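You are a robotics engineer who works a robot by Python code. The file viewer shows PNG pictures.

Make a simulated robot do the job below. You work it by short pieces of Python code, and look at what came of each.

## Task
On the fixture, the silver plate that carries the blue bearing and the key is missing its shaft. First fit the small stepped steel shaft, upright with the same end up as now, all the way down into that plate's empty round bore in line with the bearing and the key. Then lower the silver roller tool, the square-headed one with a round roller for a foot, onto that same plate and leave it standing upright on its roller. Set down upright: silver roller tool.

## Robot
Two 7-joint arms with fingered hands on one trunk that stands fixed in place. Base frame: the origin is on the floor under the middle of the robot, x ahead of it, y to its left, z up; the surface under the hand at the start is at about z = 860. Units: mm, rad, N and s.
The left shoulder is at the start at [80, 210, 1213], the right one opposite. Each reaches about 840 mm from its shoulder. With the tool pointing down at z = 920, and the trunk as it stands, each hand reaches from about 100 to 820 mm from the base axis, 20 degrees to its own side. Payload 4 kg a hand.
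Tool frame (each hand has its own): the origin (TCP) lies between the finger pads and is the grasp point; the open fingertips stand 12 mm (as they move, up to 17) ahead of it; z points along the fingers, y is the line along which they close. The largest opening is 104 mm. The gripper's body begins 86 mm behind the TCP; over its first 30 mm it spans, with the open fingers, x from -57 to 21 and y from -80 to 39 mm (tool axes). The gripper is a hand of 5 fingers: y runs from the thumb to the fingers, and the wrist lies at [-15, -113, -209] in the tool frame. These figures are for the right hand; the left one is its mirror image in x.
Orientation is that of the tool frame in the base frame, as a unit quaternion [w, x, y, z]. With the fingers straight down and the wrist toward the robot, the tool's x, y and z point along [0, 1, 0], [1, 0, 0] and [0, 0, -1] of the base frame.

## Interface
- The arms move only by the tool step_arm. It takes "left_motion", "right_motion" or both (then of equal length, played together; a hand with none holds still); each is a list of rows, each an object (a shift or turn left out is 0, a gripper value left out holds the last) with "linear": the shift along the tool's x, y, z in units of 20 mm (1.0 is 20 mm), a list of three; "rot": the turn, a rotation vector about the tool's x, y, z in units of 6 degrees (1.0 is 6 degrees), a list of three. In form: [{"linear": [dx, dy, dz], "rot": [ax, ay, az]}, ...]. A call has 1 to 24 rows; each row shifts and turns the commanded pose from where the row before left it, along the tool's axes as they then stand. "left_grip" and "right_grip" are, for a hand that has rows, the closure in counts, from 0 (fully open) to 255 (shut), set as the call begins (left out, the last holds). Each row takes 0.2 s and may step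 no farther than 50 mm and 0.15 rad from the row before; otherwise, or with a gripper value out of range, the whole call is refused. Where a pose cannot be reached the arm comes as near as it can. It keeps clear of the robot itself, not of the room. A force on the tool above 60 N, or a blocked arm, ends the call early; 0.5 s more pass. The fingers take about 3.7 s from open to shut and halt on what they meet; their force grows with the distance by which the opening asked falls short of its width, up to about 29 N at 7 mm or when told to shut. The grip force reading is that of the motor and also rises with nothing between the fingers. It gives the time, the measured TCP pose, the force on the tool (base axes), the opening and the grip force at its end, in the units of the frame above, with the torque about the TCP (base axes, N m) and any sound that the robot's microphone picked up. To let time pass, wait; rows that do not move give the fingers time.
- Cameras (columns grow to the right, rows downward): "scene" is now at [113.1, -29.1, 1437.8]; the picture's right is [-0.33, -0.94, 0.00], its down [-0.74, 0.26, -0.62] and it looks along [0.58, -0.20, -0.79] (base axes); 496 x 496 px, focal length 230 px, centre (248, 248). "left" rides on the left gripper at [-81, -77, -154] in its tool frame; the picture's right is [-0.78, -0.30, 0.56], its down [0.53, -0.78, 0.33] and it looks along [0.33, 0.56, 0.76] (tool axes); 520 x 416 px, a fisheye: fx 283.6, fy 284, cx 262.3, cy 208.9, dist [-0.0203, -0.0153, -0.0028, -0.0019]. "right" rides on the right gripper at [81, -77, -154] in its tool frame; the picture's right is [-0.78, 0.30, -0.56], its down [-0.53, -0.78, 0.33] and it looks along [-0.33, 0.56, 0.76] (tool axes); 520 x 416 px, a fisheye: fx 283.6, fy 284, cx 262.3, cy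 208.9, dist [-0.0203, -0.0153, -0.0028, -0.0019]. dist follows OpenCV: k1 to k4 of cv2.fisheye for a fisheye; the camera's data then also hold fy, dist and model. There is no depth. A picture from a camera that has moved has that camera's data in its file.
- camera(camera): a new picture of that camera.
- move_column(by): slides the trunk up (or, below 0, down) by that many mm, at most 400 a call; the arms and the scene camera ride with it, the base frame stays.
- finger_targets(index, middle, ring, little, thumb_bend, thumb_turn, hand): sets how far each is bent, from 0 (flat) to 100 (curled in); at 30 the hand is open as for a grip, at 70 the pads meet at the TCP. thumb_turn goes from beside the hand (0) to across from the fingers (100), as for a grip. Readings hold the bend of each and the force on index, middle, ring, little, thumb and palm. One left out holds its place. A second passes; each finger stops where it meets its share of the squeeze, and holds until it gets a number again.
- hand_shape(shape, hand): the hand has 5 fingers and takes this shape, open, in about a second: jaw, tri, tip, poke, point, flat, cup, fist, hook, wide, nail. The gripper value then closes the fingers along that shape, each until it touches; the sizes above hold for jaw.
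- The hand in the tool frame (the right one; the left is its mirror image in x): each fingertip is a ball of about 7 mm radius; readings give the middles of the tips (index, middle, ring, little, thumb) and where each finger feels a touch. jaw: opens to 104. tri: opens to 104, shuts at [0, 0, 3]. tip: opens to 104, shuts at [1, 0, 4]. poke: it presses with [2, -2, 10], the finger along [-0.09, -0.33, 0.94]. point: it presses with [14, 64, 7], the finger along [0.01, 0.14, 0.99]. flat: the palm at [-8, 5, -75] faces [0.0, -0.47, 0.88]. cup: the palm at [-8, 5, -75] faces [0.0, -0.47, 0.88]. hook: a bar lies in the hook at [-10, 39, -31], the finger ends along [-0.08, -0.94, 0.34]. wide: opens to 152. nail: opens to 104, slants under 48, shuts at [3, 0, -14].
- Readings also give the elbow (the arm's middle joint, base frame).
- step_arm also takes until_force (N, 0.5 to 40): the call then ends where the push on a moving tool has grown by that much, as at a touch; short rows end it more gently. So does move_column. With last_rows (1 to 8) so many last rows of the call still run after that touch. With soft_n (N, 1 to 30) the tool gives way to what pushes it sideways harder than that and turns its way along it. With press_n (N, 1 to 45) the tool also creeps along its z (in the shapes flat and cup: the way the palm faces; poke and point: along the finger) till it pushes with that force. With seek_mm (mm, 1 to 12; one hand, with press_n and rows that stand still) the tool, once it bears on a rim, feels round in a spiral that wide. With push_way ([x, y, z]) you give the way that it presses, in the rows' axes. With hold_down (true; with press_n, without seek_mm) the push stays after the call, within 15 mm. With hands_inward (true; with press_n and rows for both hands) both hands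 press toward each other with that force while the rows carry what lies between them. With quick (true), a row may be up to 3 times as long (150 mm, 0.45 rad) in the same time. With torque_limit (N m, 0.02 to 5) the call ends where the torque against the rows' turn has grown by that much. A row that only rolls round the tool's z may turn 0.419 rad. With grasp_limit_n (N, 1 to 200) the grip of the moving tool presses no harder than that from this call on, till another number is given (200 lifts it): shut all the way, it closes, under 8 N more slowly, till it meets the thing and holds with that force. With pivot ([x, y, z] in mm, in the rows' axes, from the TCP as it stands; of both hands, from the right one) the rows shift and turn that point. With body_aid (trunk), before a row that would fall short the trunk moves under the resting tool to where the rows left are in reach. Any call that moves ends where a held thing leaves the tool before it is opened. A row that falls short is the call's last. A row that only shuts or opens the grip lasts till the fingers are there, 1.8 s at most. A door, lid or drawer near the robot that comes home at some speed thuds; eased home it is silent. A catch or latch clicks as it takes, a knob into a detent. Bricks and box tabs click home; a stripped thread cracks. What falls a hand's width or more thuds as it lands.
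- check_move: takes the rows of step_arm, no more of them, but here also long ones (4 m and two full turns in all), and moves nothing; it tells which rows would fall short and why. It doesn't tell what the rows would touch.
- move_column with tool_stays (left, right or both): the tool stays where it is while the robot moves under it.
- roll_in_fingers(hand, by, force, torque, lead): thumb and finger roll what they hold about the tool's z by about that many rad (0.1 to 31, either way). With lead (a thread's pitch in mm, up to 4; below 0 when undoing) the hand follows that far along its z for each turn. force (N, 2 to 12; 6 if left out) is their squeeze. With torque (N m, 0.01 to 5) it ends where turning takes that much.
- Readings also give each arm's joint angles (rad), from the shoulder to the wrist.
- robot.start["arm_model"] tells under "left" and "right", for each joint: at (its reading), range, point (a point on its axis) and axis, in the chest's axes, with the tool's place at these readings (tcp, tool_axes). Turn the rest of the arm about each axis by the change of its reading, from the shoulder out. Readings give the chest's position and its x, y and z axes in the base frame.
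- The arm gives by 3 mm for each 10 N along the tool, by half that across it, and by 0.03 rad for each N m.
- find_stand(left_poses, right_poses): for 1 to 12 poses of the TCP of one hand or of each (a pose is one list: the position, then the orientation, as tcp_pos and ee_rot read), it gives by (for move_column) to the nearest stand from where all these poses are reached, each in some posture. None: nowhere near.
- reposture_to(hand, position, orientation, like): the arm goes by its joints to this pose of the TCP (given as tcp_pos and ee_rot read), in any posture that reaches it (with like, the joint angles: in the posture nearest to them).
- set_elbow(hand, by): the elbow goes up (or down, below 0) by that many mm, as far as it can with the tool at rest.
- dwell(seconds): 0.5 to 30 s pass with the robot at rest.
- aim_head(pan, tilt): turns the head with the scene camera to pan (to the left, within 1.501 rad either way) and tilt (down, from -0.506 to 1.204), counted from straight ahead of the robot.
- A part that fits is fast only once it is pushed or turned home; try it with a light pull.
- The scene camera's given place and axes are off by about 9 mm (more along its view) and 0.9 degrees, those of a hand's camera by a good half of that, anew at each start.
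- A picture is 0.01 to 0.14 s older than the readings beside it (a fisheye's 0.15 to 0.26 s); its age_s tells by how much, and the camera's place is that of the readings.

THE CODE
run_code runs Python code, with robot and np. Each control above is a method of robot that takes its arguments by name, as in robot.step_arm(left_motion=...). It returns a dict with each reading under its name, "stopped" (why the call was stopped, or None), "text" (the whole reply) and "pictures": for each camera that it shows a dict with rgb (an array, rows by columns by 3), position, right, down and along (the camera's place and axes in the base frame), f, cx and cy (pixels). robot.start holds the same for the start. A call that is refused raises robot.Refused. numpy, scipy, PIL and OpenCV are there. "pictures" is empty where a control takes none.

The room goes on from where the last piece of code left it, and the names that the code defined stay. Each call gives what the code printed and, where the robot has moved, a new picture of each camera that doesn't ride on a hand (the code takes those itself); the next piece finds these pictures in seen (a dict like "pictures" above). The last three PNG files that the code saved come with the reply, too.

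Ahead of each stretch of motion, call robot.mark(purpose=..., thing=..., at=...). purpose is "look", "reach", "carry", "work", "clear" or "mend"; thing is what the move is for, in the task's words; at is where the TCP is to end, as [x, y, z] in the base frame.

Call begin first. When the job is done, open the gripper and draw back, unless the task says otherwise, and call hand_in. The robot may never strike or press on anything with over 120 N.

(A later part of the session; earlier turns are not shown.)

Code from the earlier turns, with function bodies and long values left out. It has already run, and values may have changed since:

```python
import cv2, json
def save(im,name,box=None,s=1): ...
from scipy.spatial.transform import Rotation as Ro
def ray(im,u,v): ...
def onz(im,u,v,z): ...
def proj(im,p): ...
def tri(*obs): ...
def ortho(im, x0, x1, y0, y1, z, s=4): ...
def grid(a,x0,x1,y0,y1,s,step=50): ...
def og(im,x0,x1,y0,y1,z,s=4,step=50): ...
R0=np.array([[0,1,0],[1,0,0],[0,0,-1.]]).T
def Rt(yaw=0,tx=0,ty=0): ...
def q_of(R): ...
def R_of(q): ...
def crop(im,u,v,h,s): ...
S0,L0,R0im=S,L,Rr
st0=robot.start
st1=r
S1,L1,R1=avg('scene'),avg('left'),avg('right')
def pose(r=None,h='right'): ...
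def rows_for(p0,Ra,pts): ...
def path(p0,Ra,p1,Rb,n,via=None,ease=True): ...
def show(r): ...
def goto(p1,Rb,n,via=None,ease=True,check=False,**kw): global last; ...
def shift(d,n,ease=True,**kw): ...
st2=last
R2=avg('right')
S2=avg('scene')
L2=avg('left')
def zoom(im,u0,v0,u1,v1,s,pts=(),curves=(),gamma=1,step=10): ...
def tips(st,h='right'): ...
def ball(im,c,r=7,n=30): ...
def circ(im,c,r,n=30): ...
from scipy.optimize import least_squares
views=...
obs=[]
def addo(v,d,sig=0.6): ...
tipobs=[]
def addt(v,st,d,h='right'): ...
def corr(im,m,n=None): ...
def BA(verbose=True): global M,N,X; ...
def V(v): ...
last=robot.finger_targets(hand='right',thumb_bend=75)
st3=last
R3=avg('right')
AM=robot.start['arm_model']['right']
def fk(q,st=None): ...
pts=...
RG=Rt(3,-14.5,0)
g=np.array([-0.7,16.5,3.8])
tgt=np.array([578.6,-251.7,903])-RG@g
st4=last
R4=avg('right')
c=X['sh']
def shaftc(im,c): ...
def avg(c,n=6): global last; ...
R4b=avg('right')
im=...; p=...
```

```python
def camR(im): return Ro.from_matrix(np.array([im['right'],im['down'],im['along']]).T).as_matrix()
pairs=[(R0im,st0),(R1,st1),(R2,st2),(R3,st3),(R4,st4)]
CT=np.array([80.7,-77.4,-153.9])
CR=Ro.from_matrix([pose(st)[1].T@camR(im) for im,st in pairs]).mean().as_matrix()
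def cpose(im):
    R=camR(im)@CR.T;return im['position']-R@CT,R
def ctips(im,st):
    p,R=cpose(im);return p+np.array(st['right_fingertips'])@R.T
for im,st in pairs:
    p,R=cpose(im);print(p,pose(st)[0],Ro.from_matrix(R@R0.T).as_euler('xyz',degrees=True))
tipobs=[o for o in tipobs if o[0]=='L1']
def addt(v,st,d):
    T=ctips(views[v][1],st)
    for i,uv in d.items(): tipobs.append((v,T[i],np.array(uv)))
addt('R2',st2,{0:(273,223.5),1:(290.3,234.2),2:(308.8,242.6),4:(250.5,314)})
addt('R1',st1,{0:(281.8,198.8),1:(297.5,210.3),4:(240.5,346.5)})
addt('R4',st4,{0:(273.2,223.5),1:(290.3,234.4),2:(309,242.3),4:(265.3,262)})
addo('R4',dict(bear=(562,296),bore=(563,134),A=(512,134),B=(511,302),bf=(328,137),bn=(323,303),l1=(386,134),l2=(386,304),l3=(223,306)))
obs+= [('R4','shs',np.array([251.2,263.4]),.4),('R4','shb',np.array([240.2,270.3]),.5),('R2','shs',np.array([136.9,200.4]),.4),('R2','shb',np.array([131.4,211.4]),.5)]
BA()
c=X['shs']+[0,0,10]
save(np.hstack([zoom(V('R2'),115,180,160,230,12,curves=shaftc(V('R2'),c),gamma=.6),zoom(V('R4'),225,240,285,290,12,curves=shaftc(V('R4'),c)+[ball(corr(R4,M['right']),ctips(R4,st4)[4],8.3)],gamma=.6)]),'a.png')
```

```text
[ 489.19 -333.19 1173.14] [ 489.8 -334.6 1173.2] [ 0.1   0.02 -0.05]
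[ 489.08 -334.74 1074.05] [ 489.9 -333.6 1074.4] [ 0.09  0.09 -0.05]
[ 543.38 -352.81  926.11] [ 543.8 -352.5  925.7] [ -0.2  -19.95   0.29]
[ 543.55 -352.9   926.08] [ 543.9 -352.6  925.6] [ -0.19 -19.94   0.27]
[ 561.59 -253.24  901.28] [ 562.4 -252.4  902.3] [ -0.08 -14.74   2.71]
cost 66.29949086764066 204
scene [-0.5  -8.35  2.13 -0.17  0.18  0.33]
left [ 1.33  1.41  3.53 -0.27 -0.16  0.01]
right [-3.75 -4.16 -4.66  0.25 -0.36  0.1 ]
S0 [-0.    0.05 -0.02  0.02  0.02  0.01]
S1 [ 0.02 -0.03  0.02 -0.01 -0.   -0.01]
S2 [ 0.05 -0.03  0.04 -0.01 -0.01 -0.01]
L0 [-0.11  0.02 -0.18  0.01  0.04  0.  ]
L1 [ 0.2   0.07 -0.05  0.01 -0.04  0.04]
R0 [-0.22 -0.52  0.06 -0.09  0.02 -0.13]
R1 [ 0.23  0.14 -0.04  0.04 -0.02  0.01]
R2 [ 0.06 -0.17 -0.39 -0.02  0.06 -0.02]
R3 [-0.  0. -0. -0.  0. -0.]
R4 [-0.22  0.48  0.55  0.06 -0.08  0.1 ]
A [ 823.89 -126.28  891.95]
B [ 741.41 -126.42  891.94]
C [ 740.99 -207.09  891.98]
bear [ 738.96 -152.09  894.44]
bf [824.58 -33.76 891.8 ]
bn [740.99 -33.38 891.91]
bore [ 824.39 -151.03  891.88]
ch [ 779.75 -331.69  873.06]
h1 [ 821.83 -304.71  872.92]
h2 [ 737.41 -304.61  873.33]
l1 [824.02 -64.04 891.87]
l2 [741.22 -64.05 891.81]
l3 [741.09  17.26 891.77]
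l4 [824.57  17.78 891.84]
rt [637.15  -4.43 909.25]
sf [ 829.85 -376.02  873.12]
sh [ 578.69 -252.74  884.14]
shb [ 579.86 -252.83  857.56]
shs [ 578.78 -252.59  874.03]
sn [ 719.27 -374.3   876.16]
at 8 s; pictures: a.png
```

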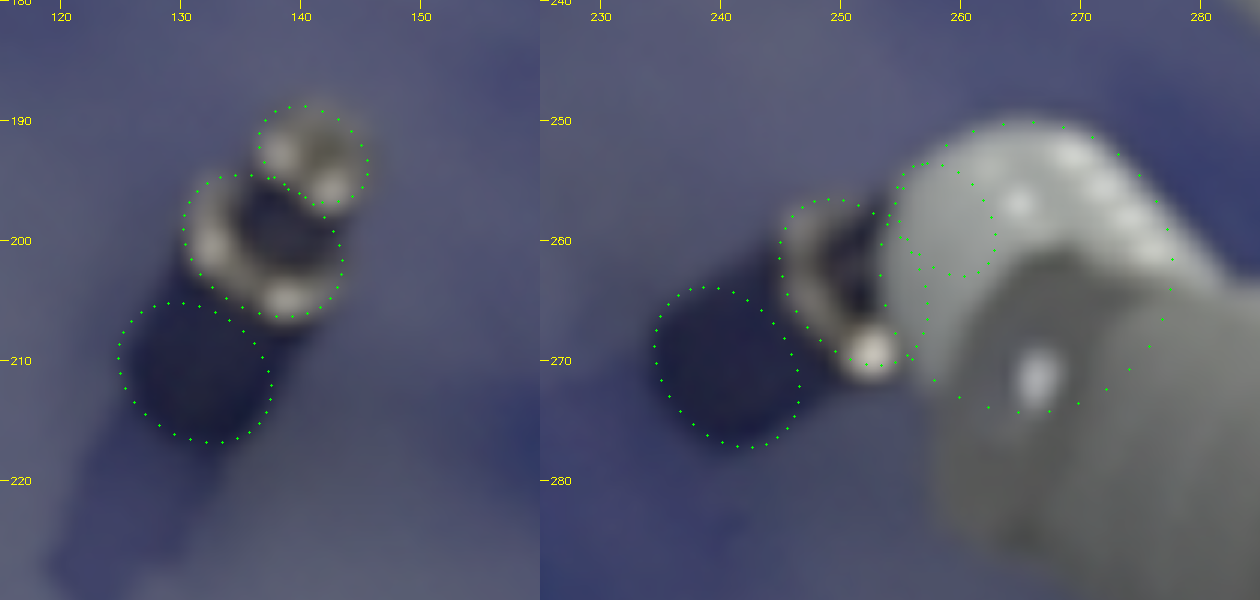

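```python
L4=avg('left');S4=avg('scene')
def gray(im): return cv2.cvtColor(im['rgb'],cv2.COLOR_RGB2GRAY)
def flow(a,b,pts,w=21):
    p=np.array(pts,np.float32).reshape(-1,1,2)
    q,s,e=cv2.calcOpticalFlowPyrLK(gray(a),gray(b),p,None,winSize=(w,w),maxLevel=2)
    return (q-p).reshape(-1,2)
for im in (L1,L2,L4,S1,S2,S4): print(im['position'],im['along']*100,im['right']*100)
pts=np.array([X[k] for k in ('bear','bn','l3','rt')])
for b in (L2,L4):
    print(flow(L1,b,proj(V('L1'),pts)),proj(b,pts)-proj(L1,pts))
print(flow(R2,R3,proj(V('R2'),pts[:3])),proj(R3,pts[:3])-proj(R2,pts[:3]))
for st in (st1,st2,st3,st4): print(st['left_tcp_pos'],st['left_joint angles'],st['chest position'])
save(R1,'a.png',None,2);save(L1['rgb'][:,::-1].copy(),'b.png',None,2)
```

```text
[ 501.    43.5 1211.9] [ 55.46  33.59 -76.13] [-29.73 -77.45 -55.83]
[ 501.5   42.2 1210.3] [ 55.34  33.62 -76.2 ] [-29.77 -77.45 -55.81]
[ 501.5   42.4 1210.3] [ 55.35  33.61 -76.2 ] [-29.77 -77.46 -55.79]
[ 112.5  -28.7 1337.4] [ 58.41 -20.35 -78.57] [-32.9  -94.43   0.  ]
[ 112.4  -28.8 1338. ] [ 58.42 -20.35 -78.57] [-32.9  -94.43   0.  ]
[ 112.7  -28.6 1338. ] [ 58.4  -20.36 -78.58] [-32.9  -94.43   0.02]
[[-0.5  -0.84]
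 [-0.79 -1.02]
 [-0.65 -1.01]
 [-0.34 -1.18]] [[-0.55 -0.48]
 [-0.89 -0.3 ]
 [-1.03 -0.21]
 [-0.92  0.02]]
[[-0.35 -0.83]
 [-0.89 -0.98]
 [-0.51 -1.07]
 [-0.25 -1.21]] [[-0.49 -0.5 ]
 [-0.82 -0.35]
 [-0.96 -0.26]
 [-0.84 -0.05]]
[[ 0.2   0.53]
 [ 0.09  0.33]
 [-0.03  0.26]] [[-0.16 -0.02]
 [-0.18  0.02]
 [-0.17  0.04]]
[578.1, 125.4, 1057.9] [-0.316, 1.227, 0.19, 1.473, -0.326, -2.016, -0.052] [3.5, -1.9, 1113.5]
[577.8, 125.3, 1056.3] [-0.316, 1.223, 0.19, 1.473, -0.326, -2.014, -0.052] [3.5, -0.9, 1113.8]
[577.9, 125.3, 1056.3] [-0.316, 1.223, 0.19, 1.473, -0.326, -2.014, -0.052] [3.5, -0.9, 1113.8]
[577.9, 125.5, 1056.3] [-0.316, 1.223, 0.19, 1.473, -0.326, -2.014, -0.052] [3.7, -0.7, 1113.7]
at 8 s; pictures: a.png, b.png
```

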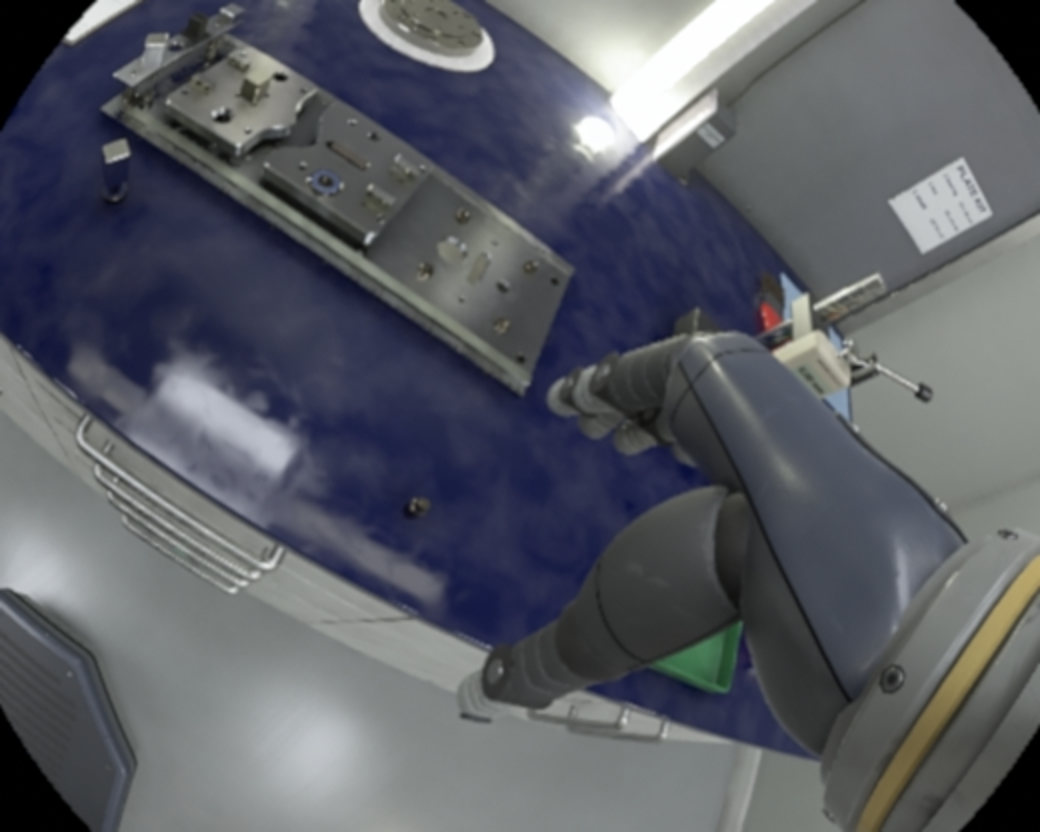

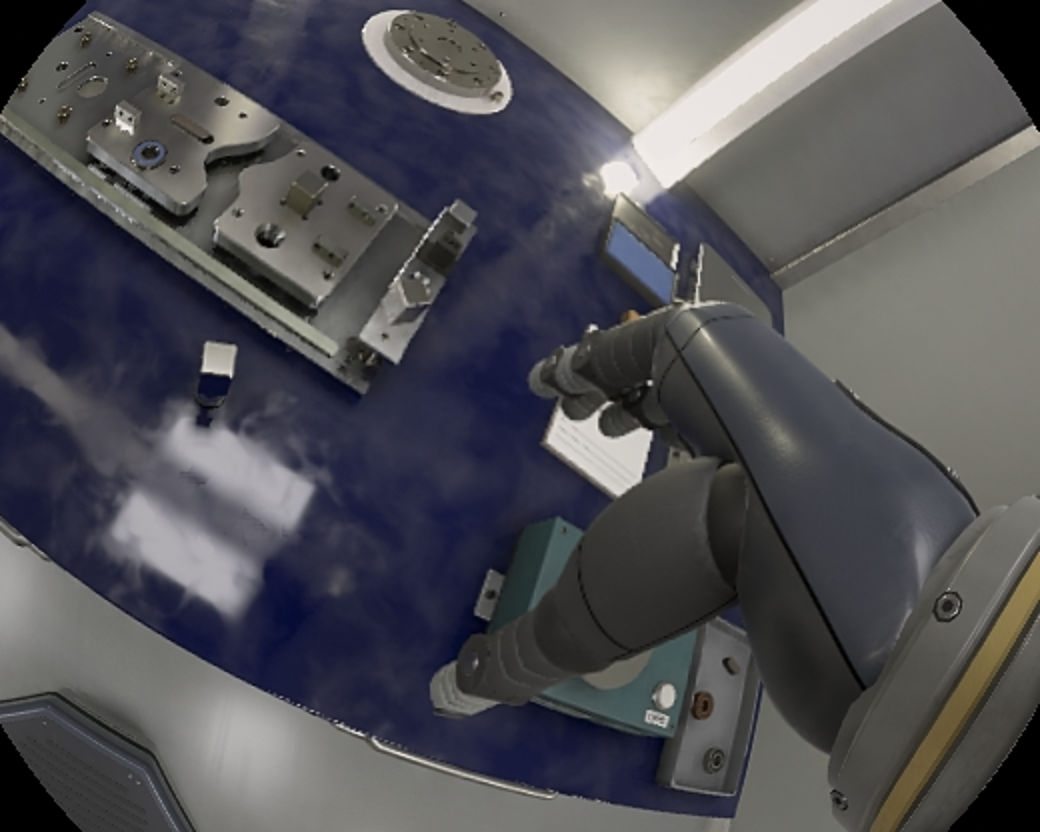

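```python
Lm=dict(rgb=L1['rgb'][:,::-1].copy())
def z2(im,u,v,h=18,s=8): return zoom(im,u-h,v-h,u+h,v+h,s,gamma=.6)
top=np.hstack([z2(R1,502,268),z2(R1,446,338),z2(R1,416,398),z2(R1,345,180)])
bot=np.hstack([z2(Lm,502,252),z2(Lm,473,302),z2(Lm,419,398),z2(Lm,342,172)])
save(np.vstack([top,bot]),'a.png')
top=np.hstack([z2(R1,245,340,24,6),z2(R1,292,195,24,6),z2(R1,468,252),z2(R1,424,214)])
bot=np.hstack([z2(Lm,233,338,24,6),z2(Lm,284,187,24,6),z2(Lm,476,237),z2(Lm,424,196)])
save(np.vstack([top,bot]),'b.png')
```

```text
at 8 s; pictures: a.png, b.png
```

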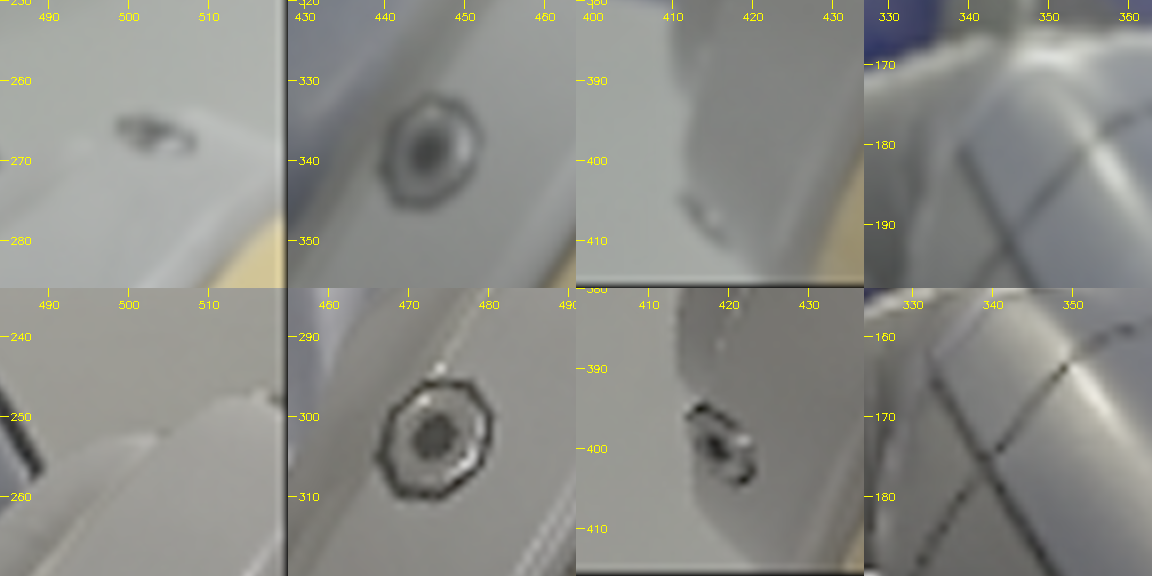

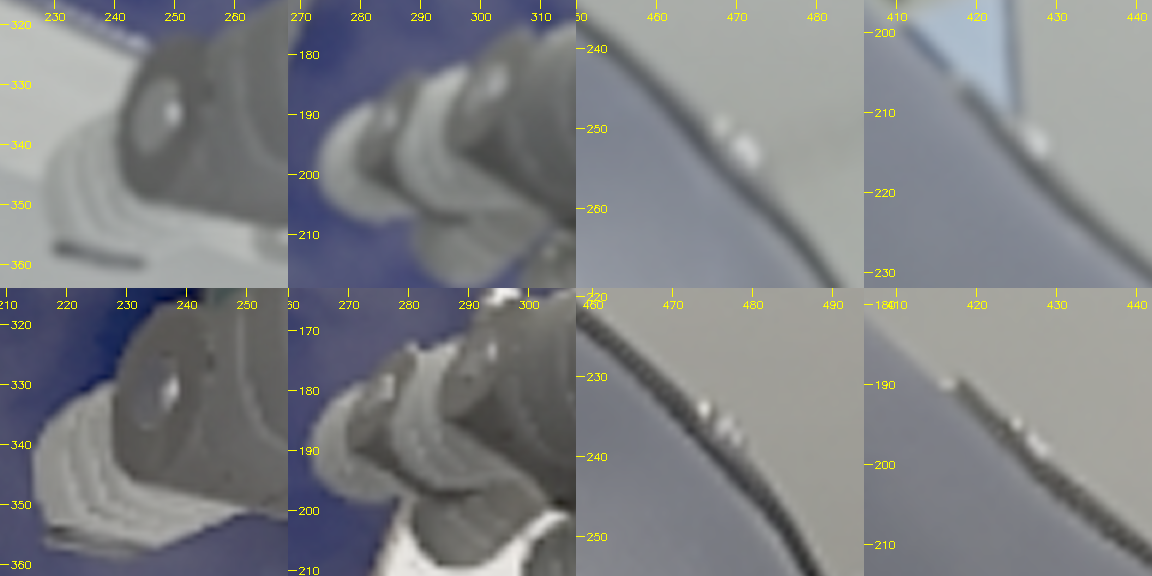

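```python
sign={'R0':[(921,182),(954,235),(882,275),(847,227)],'R1':[(962,158),(992,213),(923,253),(890,201)],'R2':[(896,181),(929,235),None,(830,239)],'R4':[(980,223),(1003,278),(944,325),(914,273)],'S0':[(647,21),(702,18),(676,121),(628,128)]}
for v,cs_ in sign.items():
    for i,c in enumerate(cs_):
        if c is None: continue
        p=np.array([[np.array(c)/2-.25]],np.float32)
        q=cv2.cornerSubPix(gray(views[v][1]),p.copy(),(4,4),(-1,-1),(3,30,.01))
        obs.append((v,'w%d'%i,q[0,0].astype(float),.6))
def toolcam(m,h='right'):
    if h=='right': R=CR;p=CT
    else:
        F=np.diag([-1,1,1.]);R=F@CR@F;p=F@CT
    o={k:R4[k] for k in ('f','fy','cx','cy','dist','model')};o['position']=p;o['right'],o['down'],o['along']=R.T
    return corr(o,m)
hf=[((344.9,192.5),(339.5,175.7)),((339,180.7),(332.5,163.3)),((246.7,335.3),(234.5,332)),((470,252),(476,235.8)),((418,206.8),(417.5,190))]
hx=[20,19,8,8,8]  # rough tool x of these marks
axp=np.array([-15,-113.4,-209.3]);axd=np.array([0,.602,.799]);axd/=np.linalg.norm(axd);e1=np.array([1.,0,0]);e2=np.cross(axd,e1)
def bolt(r,s,a): a=np.radians(a);return axp+s*axd+r*(e1*np.cos(a)+e2*np.sin(a))
Fm=np.array([-1,1,1.])
def BA(verbose=True,bolts=True):
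    global M,N,X,E,cov
    vs=list(views);ks=sorted({o[1] for o in obs});cs=['scene','left','right']
    X0=[tri(*[(views[v][1],*uv) for v,kk,uv,s in obs if kk==k])[0] for k in ks]
    E0=[32,105,20,20]
    for (a,b),x in zip(hf,hx):
        o,d=ray(toolcam(M['right']),*a);E0+=list(o+d*(x-o[0])/d[0])
    n1=18+6*len(vs);n2=n1+3*len(ks)
    def unp(x):
        return dict(zip(cs,x[:18].reshape(3,6))),dict(zip(vs,x[18:n1].reshape(-1,6))),dict(zip(ks,x[n1:n2].reshape(-1,3))),x[n2:]
    def f(x):
        M,N,X,E=unp(x);res=[]
        for v in vs:
            im=corr(views[v][1],M[views[v][0]],N[v]);oo=[o for o in obs if o[0]==v]
            if oo: res.append(((proj(im,np.array([X[o[1]] for o in oo]))-np.array([o[2] for o in oo]))/np.array([o[3] for o in oo])[:,None]*1.4).ravel())
            tt=[o for o in tipobs if o[0]==v and v!='L1']
            if tt: res.append(((proj(corr(views[v][1],M[views[v][0]]),np.array([o[1] for o in tt]))-np.array([o[2] for o in tt]))/0.7).ravel())
            res.append(N[v]/np.array([.5,.5,.5,.1,.1,.1]))
        for c in cs: res.append(M[c]/(np.array([6,6,8,.6,.6,.6])*(1 if c=='scene' else .6)))
        zs=np.array([X[k][2] for k in ['bore','A','B','C','bn','bf','l1','l2','l3','l4']]);res.append((zs-zs.mean())/.3)
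        cr,cl=toolcam(M['right']),toolcam(M['left'],'left')
        res.append(((proj(cl,np.array(st1['left_fingertips'])[[0,1,2,4]])-[(246.5,189.7),(230.5,201),(211.7,209.7),(291.5,342)])/.9).ravel())
        for i,((a,b),xx) in enumerate(zip(hf,hx)):
            p=E[4+3*i:7+3*i];res+=[(proj(cr,p)-a)/.5,(proj(cl,p*Fm)-[519-b[0],b[1]])/.5,[(p[0]-xx)/6]]
        w=1 if bolts else .01
        for k,uv in zip((1,0,-1),[(503.2,266.8),(445.6,339),(414,407.6)]): res.append(w*(proj(cr,bolt(E[0],E[1],E[2]+60*k))-uv)/1.)
        for k,uv in zip((0,-1),[(519-473.3,302.7),(519-419,399.5)]): res.append(w*(proj(cl,Fm*bolt(E[0],E[1],E[3]+60*k))-uv)/1.)
        return np.concatenate(res)
    s=least_squares(f,np.concatenate([np.zeros(n1),np.ravel(X0),E0]))
    M,N,X,E=unp(s.x);cov=np.linalg.inv(s.jac.T@s.jac)
    print('cost',2*s.cost,len(s.fun)-len(s.x),'sd right',np.sqrt(np.diag(cov))[12:18]);print(M,E,s.fun[-35:])
    if verbose:
        for D in (N,X):
            for k,v in D.items():print(k,v.round(2))
def intool(v,P_):
    im=V(v);tc=toolcam(M['right']);return tc['position']+camR(tc)@camR(im).T@(P_-im['position'])
BA(False,False);print(X['shs'],intool('R4',X['shs']))
BA();print(X['shs'],intool('R4',X['shs']))
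```

```text
cost 119.82222130550588 246 sd right [0.42 0.56 0.67 0.13 0.12 0.1 ]
{'scene': array([ 0.16, -9.93,  1.36, -0.25,  0.18,  0.21]), 'left': array([ 2.5 ,  1.39,  3.89, -0.15, -0.29, -0.04]), 'right': array([-3.94, -4.37, -4.92,  0.2 , -0.29,  0.15])} [  30.05   96.5    -9.14    5.29   23.16    6.29  -86.91   26.26   12.3
  -84.93    5.58  -52.73  -10.99    2.98  -27.83 -133.92    5.99   -2.05
 -114.28] [ 0.66 -0.07  0.6   0.08  0.53  0.13 -0.36  0.1   0.36  1.21  0.05  0.99
  0.06 -0.93 -0.4  -0.45 -0.06 -0.41  0.04 -0.84 -0.2   0.04 -0.18 -0.04
 -0.34  0.   -0.03 -0.    0.    0.02 -0.01  0.    0.   -0.01 -0.  ]
[ 578.43 -252.52  874.48] [-0.81  9.16 30.85]
cost 123.40166839953237 246 sd right [0.38 0.37 0.62 0.1  0.1  0.09]
{'scene': array([ -0.1 , -11.02,   1.21,  -0.35,   0.21,   0.2 ]), 'left': array([ 2.18,  0.76,  3.54, -0.29, -0.21,  0.03]), 'right': array([-3.68, -5.12, -5.35,  0.03, -0.37,  0.1 ])} [  29.97   96.26   -7.75    6.66   22.95    7.06  -86.87   26.07   13.1
  -84.86    5.31  -52.65  -10.73    2.61  -27.13 -134.32    5.71   -1.29
 -114.49] [ 0.7  -0.06  0.64  0.07  0.49  0.17 -0.35  0.13  0.35  1.18  0.15  0.93
  0.15 -0.88 -0.45 -0.47 -0.05 -0.43  0.02 -0.9  -0.2   0.06 -0.18 -0.06
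 -0.38  0.27 -0.82 -0.24  0.18  0.25 -0.25 -0.04  0.21 -0.3  -0.32]
S0 [-0.02  0.04 -0.   -0.    0.    0.05]
S1 [ 0.03 -0.03  0.02  0.01  0.01 -0.03]
S2 [ 0.05 -0.03  0.03  0.   -0.   -0.02]
L0 [-0.13  0.02 -0.2   0.01  0.05  0.  ]
L1 [ 0.13  0.07 -0.1   0.01 -0.04  0.04]
R0 [ 0.01 -0.47  0.15 -0.11 -0.03 -0.09]
R1 [ 0.44  0.06 -0.02  0.05 -0.05  0.03]
R2 [-0.09 -0.04 -0.36  0.01  0.06 -0.09]
R3 [-0. -0. -0. -0. -0. -0.]
R4 [-0.43  0.38  0.48  0.07 -0.13  0.07]
A [ 823.59 -126.72  892.04]
B [ 741.22 -126.71  892.09]
C [ 740.75 -207.27  892.13]
bear [ 738.77 -152.37  894.56]
bf [824.44 -34.31 891.81]
bn [740.86 -33.81 892.07]
bore [ 824.12 -151.44  891.92]
ch [ 780.   -332.22  872.51]
h1 [ 822.06 -305.21  872.34]
h2 [ 737.53 -304.97  872.92]
l1 [823.8  -64.56 891.93]
l2 [741.13 -64.41 891.9 ]
l3 [741.07  16.77 891.85]
l4 [824.38  17.2  891.9 ]
rt [636.98  -4.91 909.75]
sf [ 830.34 -376.8   872.3 ]
sh [ 576.67 -252.54  886.19]
shb [ 578.94 -252.54  858.45]
shs [ 577.92 -252.3   874.89]
sn [ 719.44 -374.86  875.74]
w0 [1333.96 -800.05 1289.75]
w1 [1334.36 -934.97 1290.56]
w2 [1339.61 -939.56 1108.99]
w3 [1337.79 -800.12 1108.2 ]
[ 577.92 -252.3   874.89] [-0.55  8.87 30.32]
at 8 s; pictures: none, as the robot has not moved
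```

```python
robot.mark(purpose='reach',thing='small stepped steel shaft',at=[564,-253,880])
p0,Ra=pose()
goto(p0+[2.3,0.2,-21.3],Ra,6,via=[p0+[0,0,-17]])
st5=last
R5=avg('right');views['R5']=('right',R5)
TC=toolcam(M['right'])
def tc(im): o=dict(TC);o['rgb']=im['rgb'];return o
def shaft_t(c,up,n=24):
    up=np.array(up)/np.linalg.norm(up);a=np.cross(up,[1,0,0]);a/=np.linalg.norm(a);b=np.cross(up,a);t=np.linspace(0,2*np.pi,n,endpoint=False)[:,None]
    return [proj(TC,np.array(c)+up*h+r*(a*np.cos(t)+b*np.sin(t))) for h,r in ((10,4),(0,6),(-15.5,6))]
p5,Rm5=cpose(R5);print(p5,cpose(R4)[0])
c5=Rm5.T@(X['shs']-p5);up5=Rm5.T@[0,0,1];print(c5,c5+up5*6.3,up5)
def tballs(st): return [ball(TC,np.array(t,float),r) for t,r in zip(st['right_fingertips'],(7,7,7,7,8.2))]
save(np.hstack([zoom(R5,240,215,305,285,9,gamma=.6),zoom(R5,240,215,305,285,9,curves=shaft_t(c5,up5)+tballs(st5),gamma=.6)]),'a.png')
```

```text
stopped: None
time: 9.3
right_tcp_pos: [564.6, -253.5, 881.0]
right_ee_rot: [0.091, 0.684, 0.718, 0.093]
right_ft_force: [0.3, 0.5, 0.1]
right_wrist_torque: [-0.03, -0.02, -0.04]
right_grip_width: 18.6
right_grasp_force: 0.0
right_shape: fingers
right_bend: [49.0, 49.0, 49.0, 49.0, 75.0, 100.0]
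right_finger forces: [0.0, 0.0, 0.1, 0.0, 0.0, 0.0]
right_fingertips: [[5.8, 33.8, 4.8], [-10.5, 34.6, 4.2], [-26.7, 35.7, -0.3], [-42.6, 37.3, -12.4], [4.0, 0.9, -0.2]]
right_joint angles: [0.908, 0.674, -0.932, 1.845, 0.436, -1.295, 0.227]
right_elbow: [176.4, -356.9, 874.6]
right joints allow a turn about the tool's z of: [1.396, -3.316]
chest position: [3.7, -0.6, 1113.7]
[ 562.57 -254.23  879.57] [ 561.59 -253.24  901.28]
[ 1.22 13.72  8.46] [ 1.21 15.32  2.37] [-0.    0.26 -0.97]
at 9 s; pictures: scene, a.png
```

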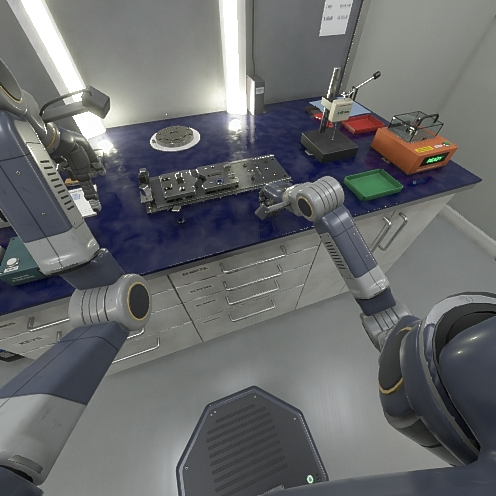

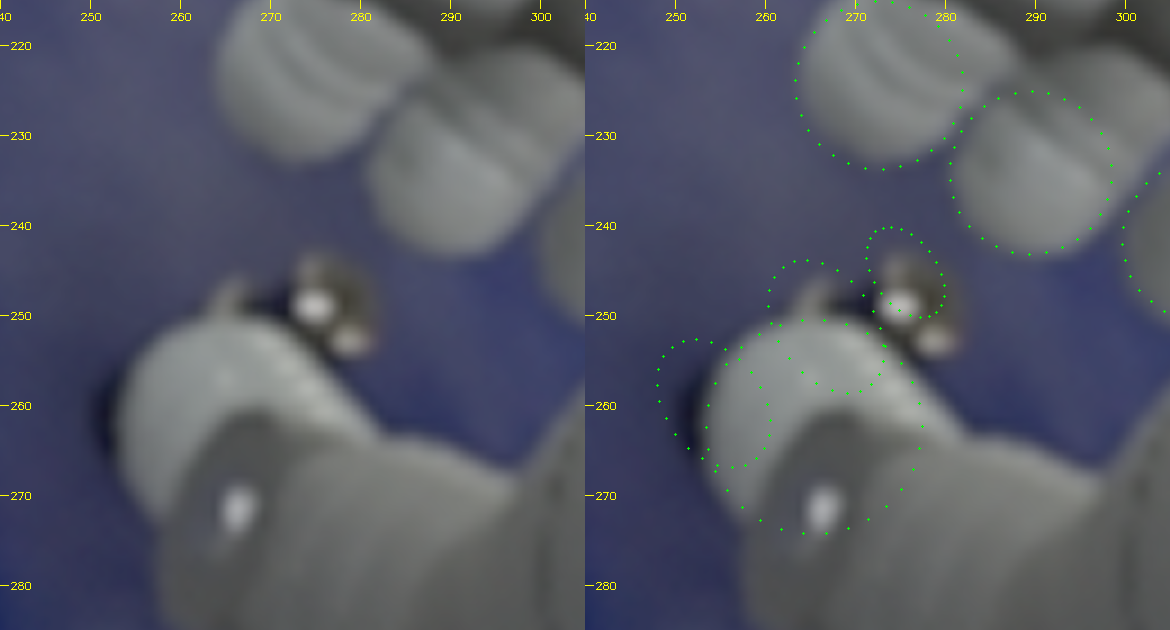

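```python
def track(vr,vn,keys,h=9,sr=6,sig=.5):
    a=V(vr);b=corr(views[vn][1],M[views[vn][0]],N.get(vn));out={}
    for k in keys:
        ref=[o[2] for o in obs if o[0]==vr and o[1]==k]
        P_=onz(a,*ref[0],X[k][2]) if ref and not k.startswith('w') else X[k]
        uv=proj(b,P_)
        if not(h+sr<uv[0]<520-h-sr and h+sr<uv[1]<416-h-sr):continue
        s=4;g_=np.arange(-h*s,h*s+1)/s;U,W=np.meshgrid(g_,g_)
        if k.startswith('w'):
            c0=ref[0] if ref else proj(a,P_);J=np.eye(2)
        else:
            c0=proj(a,P_);J=np.array([proj(a,onz(b,*(uv+d),P_[2]))-c0 for d in np.eye(2)]).T
        T=cv2.remap(gray(a),(c0[0]+J[0,0]*U+J[0,1]*W).astype(np.float32),(c0[1]+J[1,0]*U+J[1,1]*W).astype(np.float32),cv2.INTER_CUBIC)
        g2=np.arange(-(h+sr)*s,(h+sr)*s+1)/s;U,W=np.meshgrid(g2,g2)
        I=cv2.remap(gray(b),(uv[0]+U).astype(np.float32),(uv[1]+W).astype(np.float32),cv2.INTER_CUBIC)
        m=cv2.matchTemplate(I,T,cv2.TM_CCOEFF_NORMED);_,sc,_,loc=cv2.minMaxLoc(m)
        d=np.array(loc)/s-sr;print(k,d,round(sc,2))
        if sc>.8: obs.append((vn,k,uv+d,sig))
track('R4','R5',['bear','bore','A','B','C','bf','bn','l1','l2','l3','w0','w1','w2','w3'])
obs.append(('R5','sh',np.array([277.3,248.8]),.4))
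BA(False)
print(N['R5'],X['sh'],X['shs']);print(intool('R5',X['shs']),intool('R5',X['sh']),intool('R5',X['sh']-[0,0,3.5]))
c5=intool('R5',X['sh']-[0,0,10])
save(np.hstack([zoom(R5,240,215,305,285,9,gamma=.6),zoom(R5,240,215,305,285,9,curves=shaft_t(c5,up5)+tballs(st5),gamma=.6)]),'a.png')
```

```text
bear [1.5  2.25] 0.91
bore [1.  1.5] 0.98
A [1.   1.75] 0.98
B [1.5  2.25] 0.84
C [1.5  2.25] 0.82
bf [2.  1.5] 0.6
bn [0.75 2.  ] 0.95
l1 [0.5 1.5] 0.95
l2 [0.5 2. ] 0.85
w0 [0.25 0.25] 1.0
w2 [0.75 0.5 ] 1.0
w3 [0.75 1.  ] 1.0
cost 141.24862252164425 270 sd right [0.37 0.36 0.61 0.09 0.1  0.09]
{'scene': array([ -0.23, -10.56,   1.29,  -0.34,   0.27,   0.19]), 'left': array([ 2.13,  0.69,  3.46, -0.31, -0.16,  0.04]), 'right': array([-3.77, -5.23, -5.44,  0.01, -0.35,  0.08])} [  29.98   96.22   -7.65    6.81   22.86    7.29  -86.74   26.03   13.3
  -84.75    5.41  -52.7   -10.85    2.54  -27.02 -134.35    5.58   -1.09
 -114.44] [ 0.71 -0.07  0.65  0.08  0.48  0.18 -0.35  0.14  0.35  1.17  0.11  0.92
  0.11 -0.87 -0.43 -0.48 -0.04 -0.44  0.01 -0.91 -0.2   0.07 -0.18 -0.08
 -0.4   0.26 -0.62 -0.19  0.17  0.17 -0.26 -0.08  0.2  -0.16 -0.27]
[ 0.43  0.9   0.42  0.13 -0.04  0.12] [ 576.84 -252.97  885.11] [ 577.75 -252.78  874.61]
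[-0.69 12.65  8.79] [-0.84 14.45 -1.59] [-0.84 13.55  1.79]
at 9 s; pictures: a.png
```

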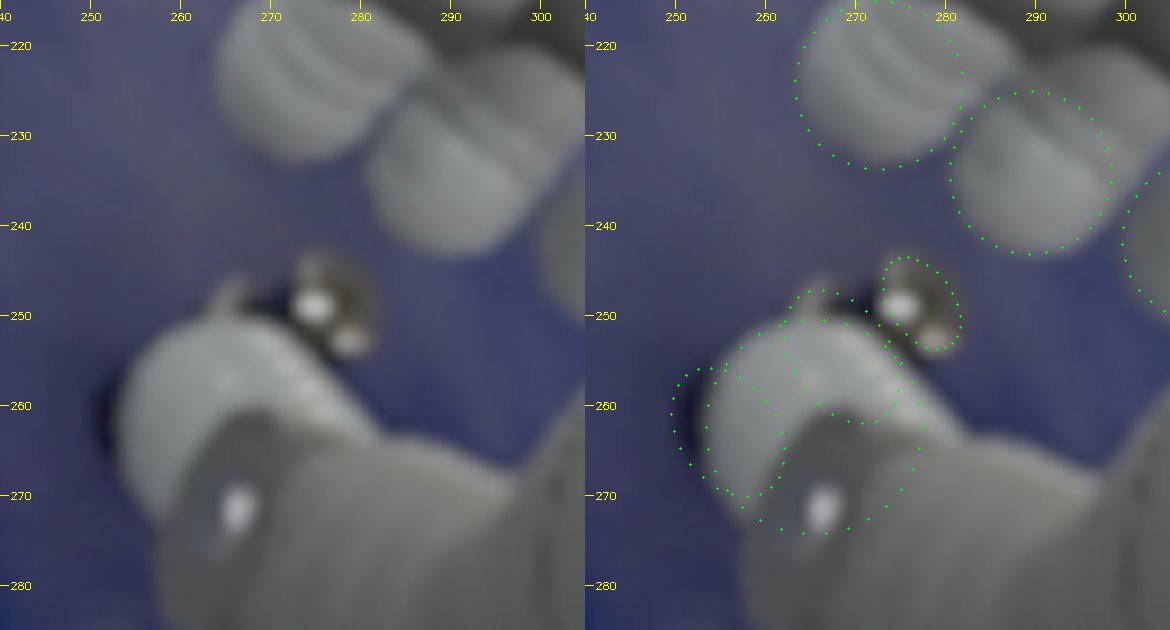

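```python
robot.mark(purpose='reach',thing='small stepped steel shaft',at=[565,-253,880])
shift([1.3,0.1,0.2],1)
last=robot.finger_targets(hand='right',index=57.7,middle=60);show(last)
st6=last
R6=avg('right');views['R6']=('right',R6)
print(flow(R5,R6,[(277,249)],13),flow(R5,R6,proj(V('R5'),np.array([X[k] for k in ('bear','bore','bn','w0')]))))
save(np.hstack([zoom(R6,240,215,305,285,9,gamma=.6),zoom(R6,240,215,305,285,9,curves=shaft_t(c5-[0,1.25,.1],up5)+tballs(st6),gamma=.6)]),'a.png')
```

```text
stopped: None
time: 9.6
right_tcp_pos: [565.2, -252.0, 881.6]
right_ee_rot: [0.091, 0.684, 0.718, 0.093]
right_ft_force: [0.5, 0.5, 0.2]
right_wrist_torque: [0.02, -0.01, 0.03]
right_grip_width: 18.7
right_grasp_force: 0.1
right_shape: fingers
right_bend: [49.0, 49.0, 49.0, 49.0, 75.0, 100.0]
right_finger forces: [0.0, 0.0, 0.0, 0.0, 0.1, 0.0]
right_fingertips: [[5.8, 33.8, 4.8], [-10.5, 34.6, 4.2], [-26.7, 35.7, -0.3], [-42.6, 37.3, -12.4], [4.0, 0.9, -0.2]]
right_joint angles: [0.902, 0.677, -0.93, 1.84, 0.436, -1.293, 0.229]
right_elbow: [176.8, -360.4, 868.8]
right joints allow a turn about the tool's z of: [1.396, -3.316]
chest position: [3.7, -0.7, 1113.7]
stopped: None
time: 10.5
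right_tcp_pos: [565.3, -252.1, 881.7]
right_ee_rot: [0.091, 0.684, 0.718, 0.093]
right_ft_force: [-0.3, -0.8, -0.4]
right_mean force: [-0.13, -0.13, -0.18]
right_wrist_torque: [0.03, 0.01, 0.0]
right_grip_width: 8.3
right_grasp_force: 0.1
right_shape: fingers
right_bend: [57.0, 60.0, 49.0, 49.0, 75.0, 100.0]
right_finger forces: [0.0, 0.1, 0.0, 0.0, 0.1, 0.1]
right_fingertips: [[5.8, 24.4, 4.3], [-10.2, 20.3, 4.1], [-26.7, 35.7, -0.3], [-42.6, 37.3, -12.4], [4.7, 0.7, -1.3]]
right_joint angles: [0.902, 0.677, -0.93, 1.84, 0.436, -1.293, 0.229]
right_elbow: [176.8, -360.4, 868.8]
chest position: [3.6, -0.7, 1113.7]
[[0.09 0.99]] [[-0.42  0.26]
 [-0.15  0.31]
 [-0.66  0.1 ]
 [ 0.01  0.11]]
at 11 s; pictures: scene, a.png
```

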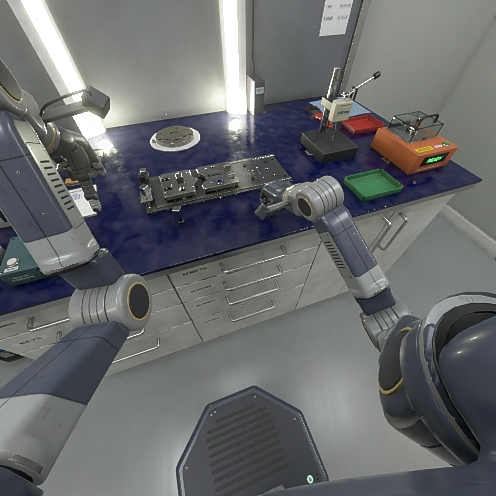

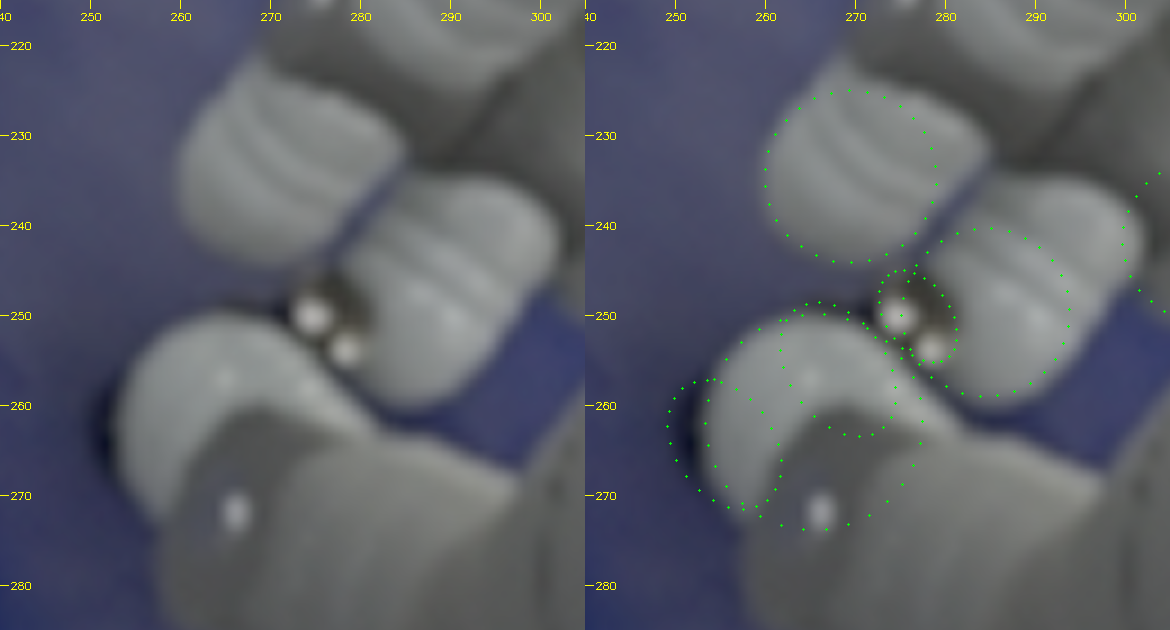

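```python
last=robot.finger_targets(hand='right',index=61.2,middle=63,thumb_bend=77);show(last)
st7=last
R7=avg('right');views['R7']=('right',R7)
print(flow(R6,R7,[(277,251)],9))
c6=c5-[0,.85,.05]
save(np.hstack([zoom(R7,240,215,305,285,9,gamma=.6),zoom(R7,240,215,305,285,9,curves=shaft_t(c6,up5)+tballs(st7),gamma=.6)]),'a.png')
```

```text
stopped: None
time: 11.8
right_tcp_pos: [564.7, -252.5, 881.6]
right_ee_rot: [0.091, 0.684, 0.717, 0.094]
right_ft_force: [-1.1, 0.7, 1.9]
right_mean force: [-0.12, 0.0, 0.6]
right_wrist_torque: [0.01, -0.06, 0.04]
right_grip_width: 0.0
right_grasp_force: 5.8
right_shape: fingers
right_bend: [62.0, 61.0, 49.0, 49.0, 78.0, 100.0]
right_finger forces: [3.0, 4.2, 0.0, 0.1, 4.8, 0.0]
right_fingertips: [[5.7, 17.8, 3.7], [-12.0, 17.6, 4.4], [-26.7, 35.7, -0.3], [-42.6, 37.3, -12.4], [1.8, 5.6, -2.7]]
right_touch: [[3.0, 15.2, 5.9], [-7.4, 15.1, 6.0], -, -, [-2.9, 8.7, 4.2]]
right_joint angles: [0.902, 0.677, -0.93, 1.841, 0.436, -1.293, 0.229]
right_elbow: [176.8, -360.4, 868.8]
chest position: [3.4, -0.5, 1113.8]
[[ 6.75 -5.92]]
at 12 s; pictures: scene, a.png
```

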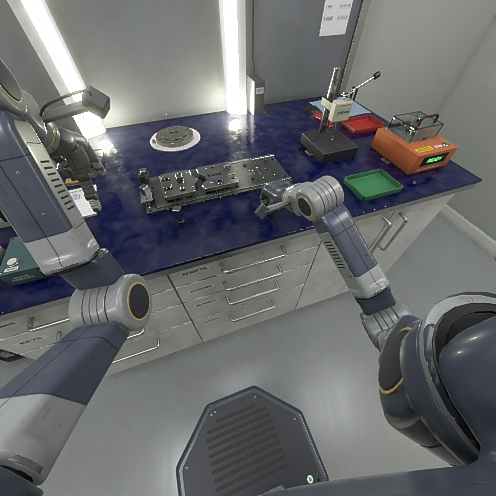

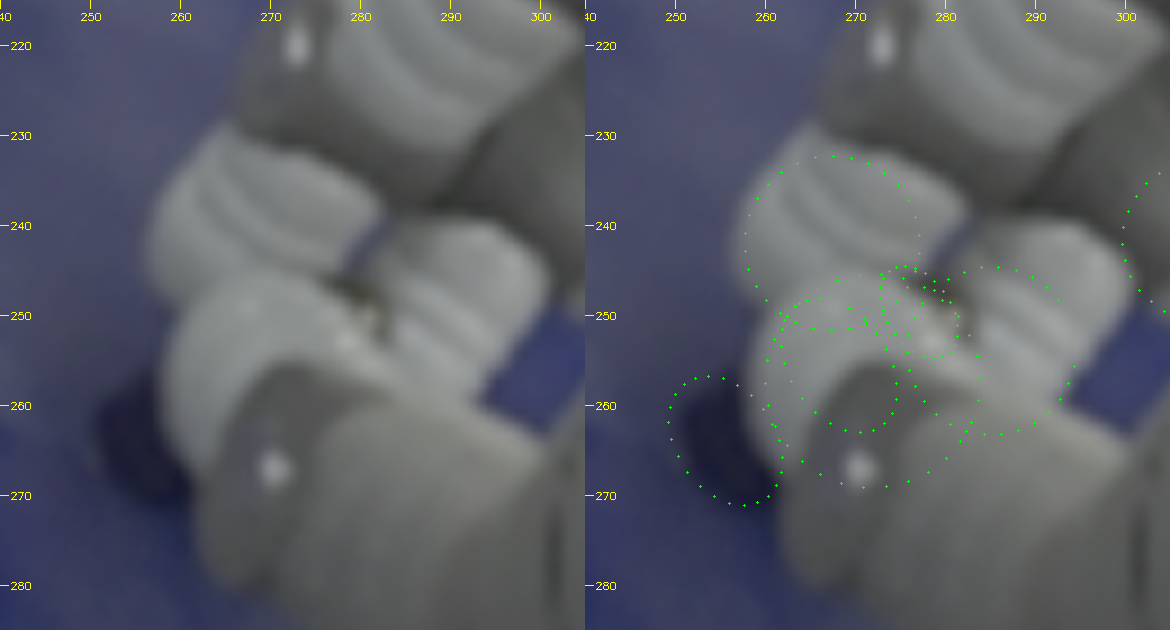

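```python
robot.mark(purpose='carry',thing='small stepped steel shaft',at=[565,-252,912])
shift([0,0,30],5)
st8=last
R8=avg('right');views['R8']=('right',R8)
save(np.hstack([zoom(R7,240,230,295,285,10,gamma=.5),zoom(R8,240,230,295,285,10,gamma=.5)]),'a.png')
S8=avg('scene')
save(zoom(S8,250,180,290,220,16,gamma=.6),'b.png')
```

```text
stopped: None
time: 13.2
right_tcp_pos: [564.0, -251.7, 911.2]
right_ee_rot: [0.091, 0.684, 0.718, 0.093]
right_ft_force: [0.4, 0.0, -0.5]
right_wrist_torque: [0.02, 0.0, -0.01]
right_grip_width: 0.0
right_grasp_force: 5.1
right_shape: fingers
right_bend: [62.0, 62.0, 49.0, 49.0, 79.0, 100.0]
right_finger forces: [3.2, 3.8, 0.1, 0.1, 3.1, 0.0]
right_fingertips: [[7.5, 16.5, 3.9], [-12.0, 16.2, 4.9], [-26.7, 35.7, -0.3], [-42.6, 37.3, -12.4], [1.0, 9.5, -5.6]]
right_touch: [[2.0, 15.8, 3.3], [-7.2, 15.9, 4.1], -, -, [-0.9, 12.3, 1.8]]
right_joint angles: [0.869, 0.756, -0.883, 1.859, 0.482, -1.372, 0.258]
right_elbow: [194.1, -370.0, 887.2]
right joints allow a turn about the tool's z of: [1.222, -3.316]
chest position: [3.7, -0.7, 1113.7]
at 13 s; pictures: scene, a.png, b.png
```

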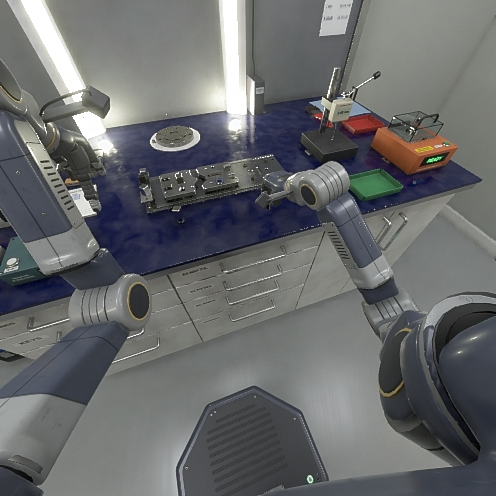

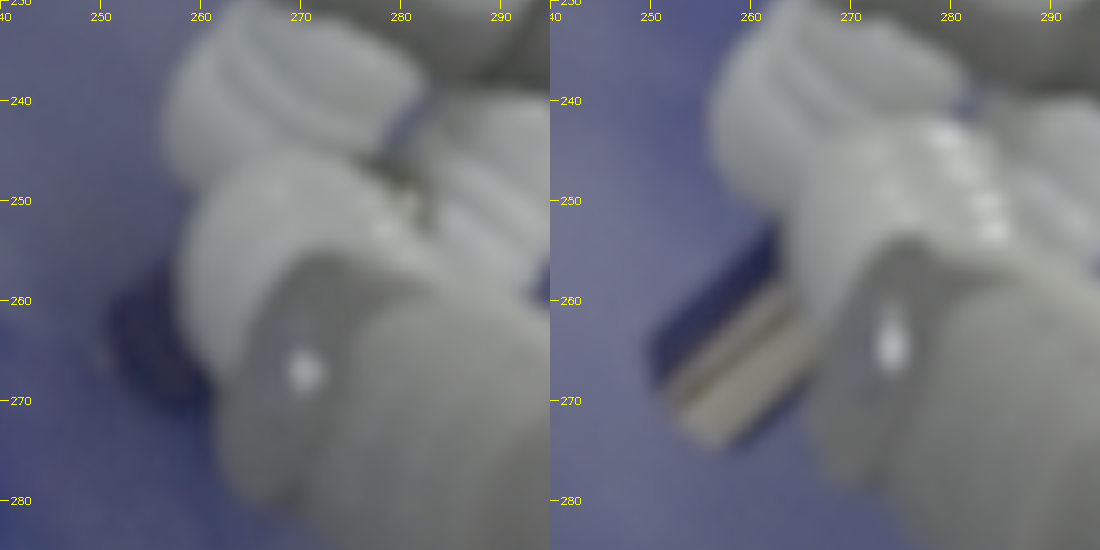

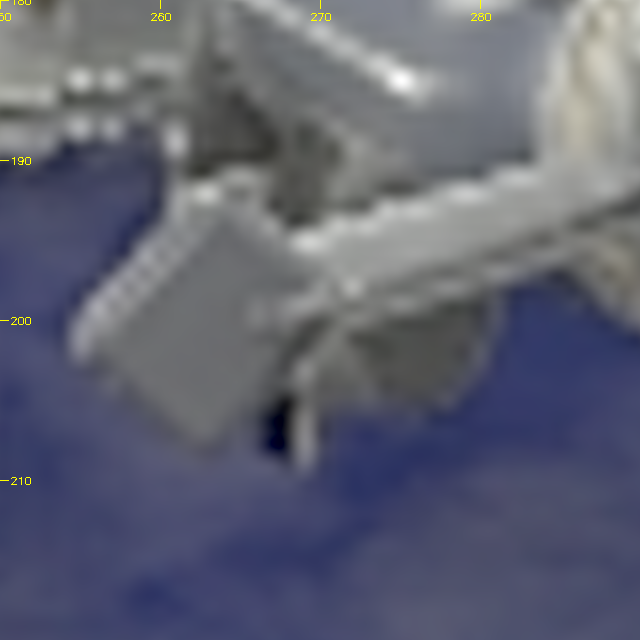

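```python
R8b=avg('right',12)
print(flow(R8,R8b,[(255,268),(274,264)],13))
save(np.hstack([zoom(R8,243,243,278,283,16,gamma=.5,step=5),zoom(R8b,243,243,278,283,16,gamma=.5,step=5)]),'a.png')
def shaft_g(gp,tx,ty,hg=21.5):
    up=Ro.from_euler('xy',[tx,ty],degrees=True).apply([0,0,-1]);return np.array(gp)-up*(hg-15.5),up
ims=[]
for tx,ty in ((0,0),(-10,0),(-5,10),(-15,10),(-15,20),(-25,20)):
    c,up=shaft_g([-2.6,15.8,3.7],tx,ty,23);print(tx,ty,up)
    ims.append(zoom(R8b,243,240,288,283,8,gamma=.5,curves=shaft_t(c,up)))
save(np.vstack([np.hstack(ims[:3]),np.hstack(ims[3:])]),'b.png')
L8=avg('left');print(proj(corr(L8,M['left']),[577,-252,900]))
```

```text
[[ 0.03 -0.03]
 [-0.01  0.02]]
0 0 [ 0.  0. -1.]
-10 0 [ 0.   -0.17 -0.98]
-5 10 [-0.17 -0.09 -0.98]
-15 10 [-0.17 -0.26 -0.95]
-15 20 [-0.33 -0.26 -0.91]
-25 20 [-0.31 -0.42 -0.85]
[554.32 118.69]
at 13 s; pictures: a.png, b.png
```

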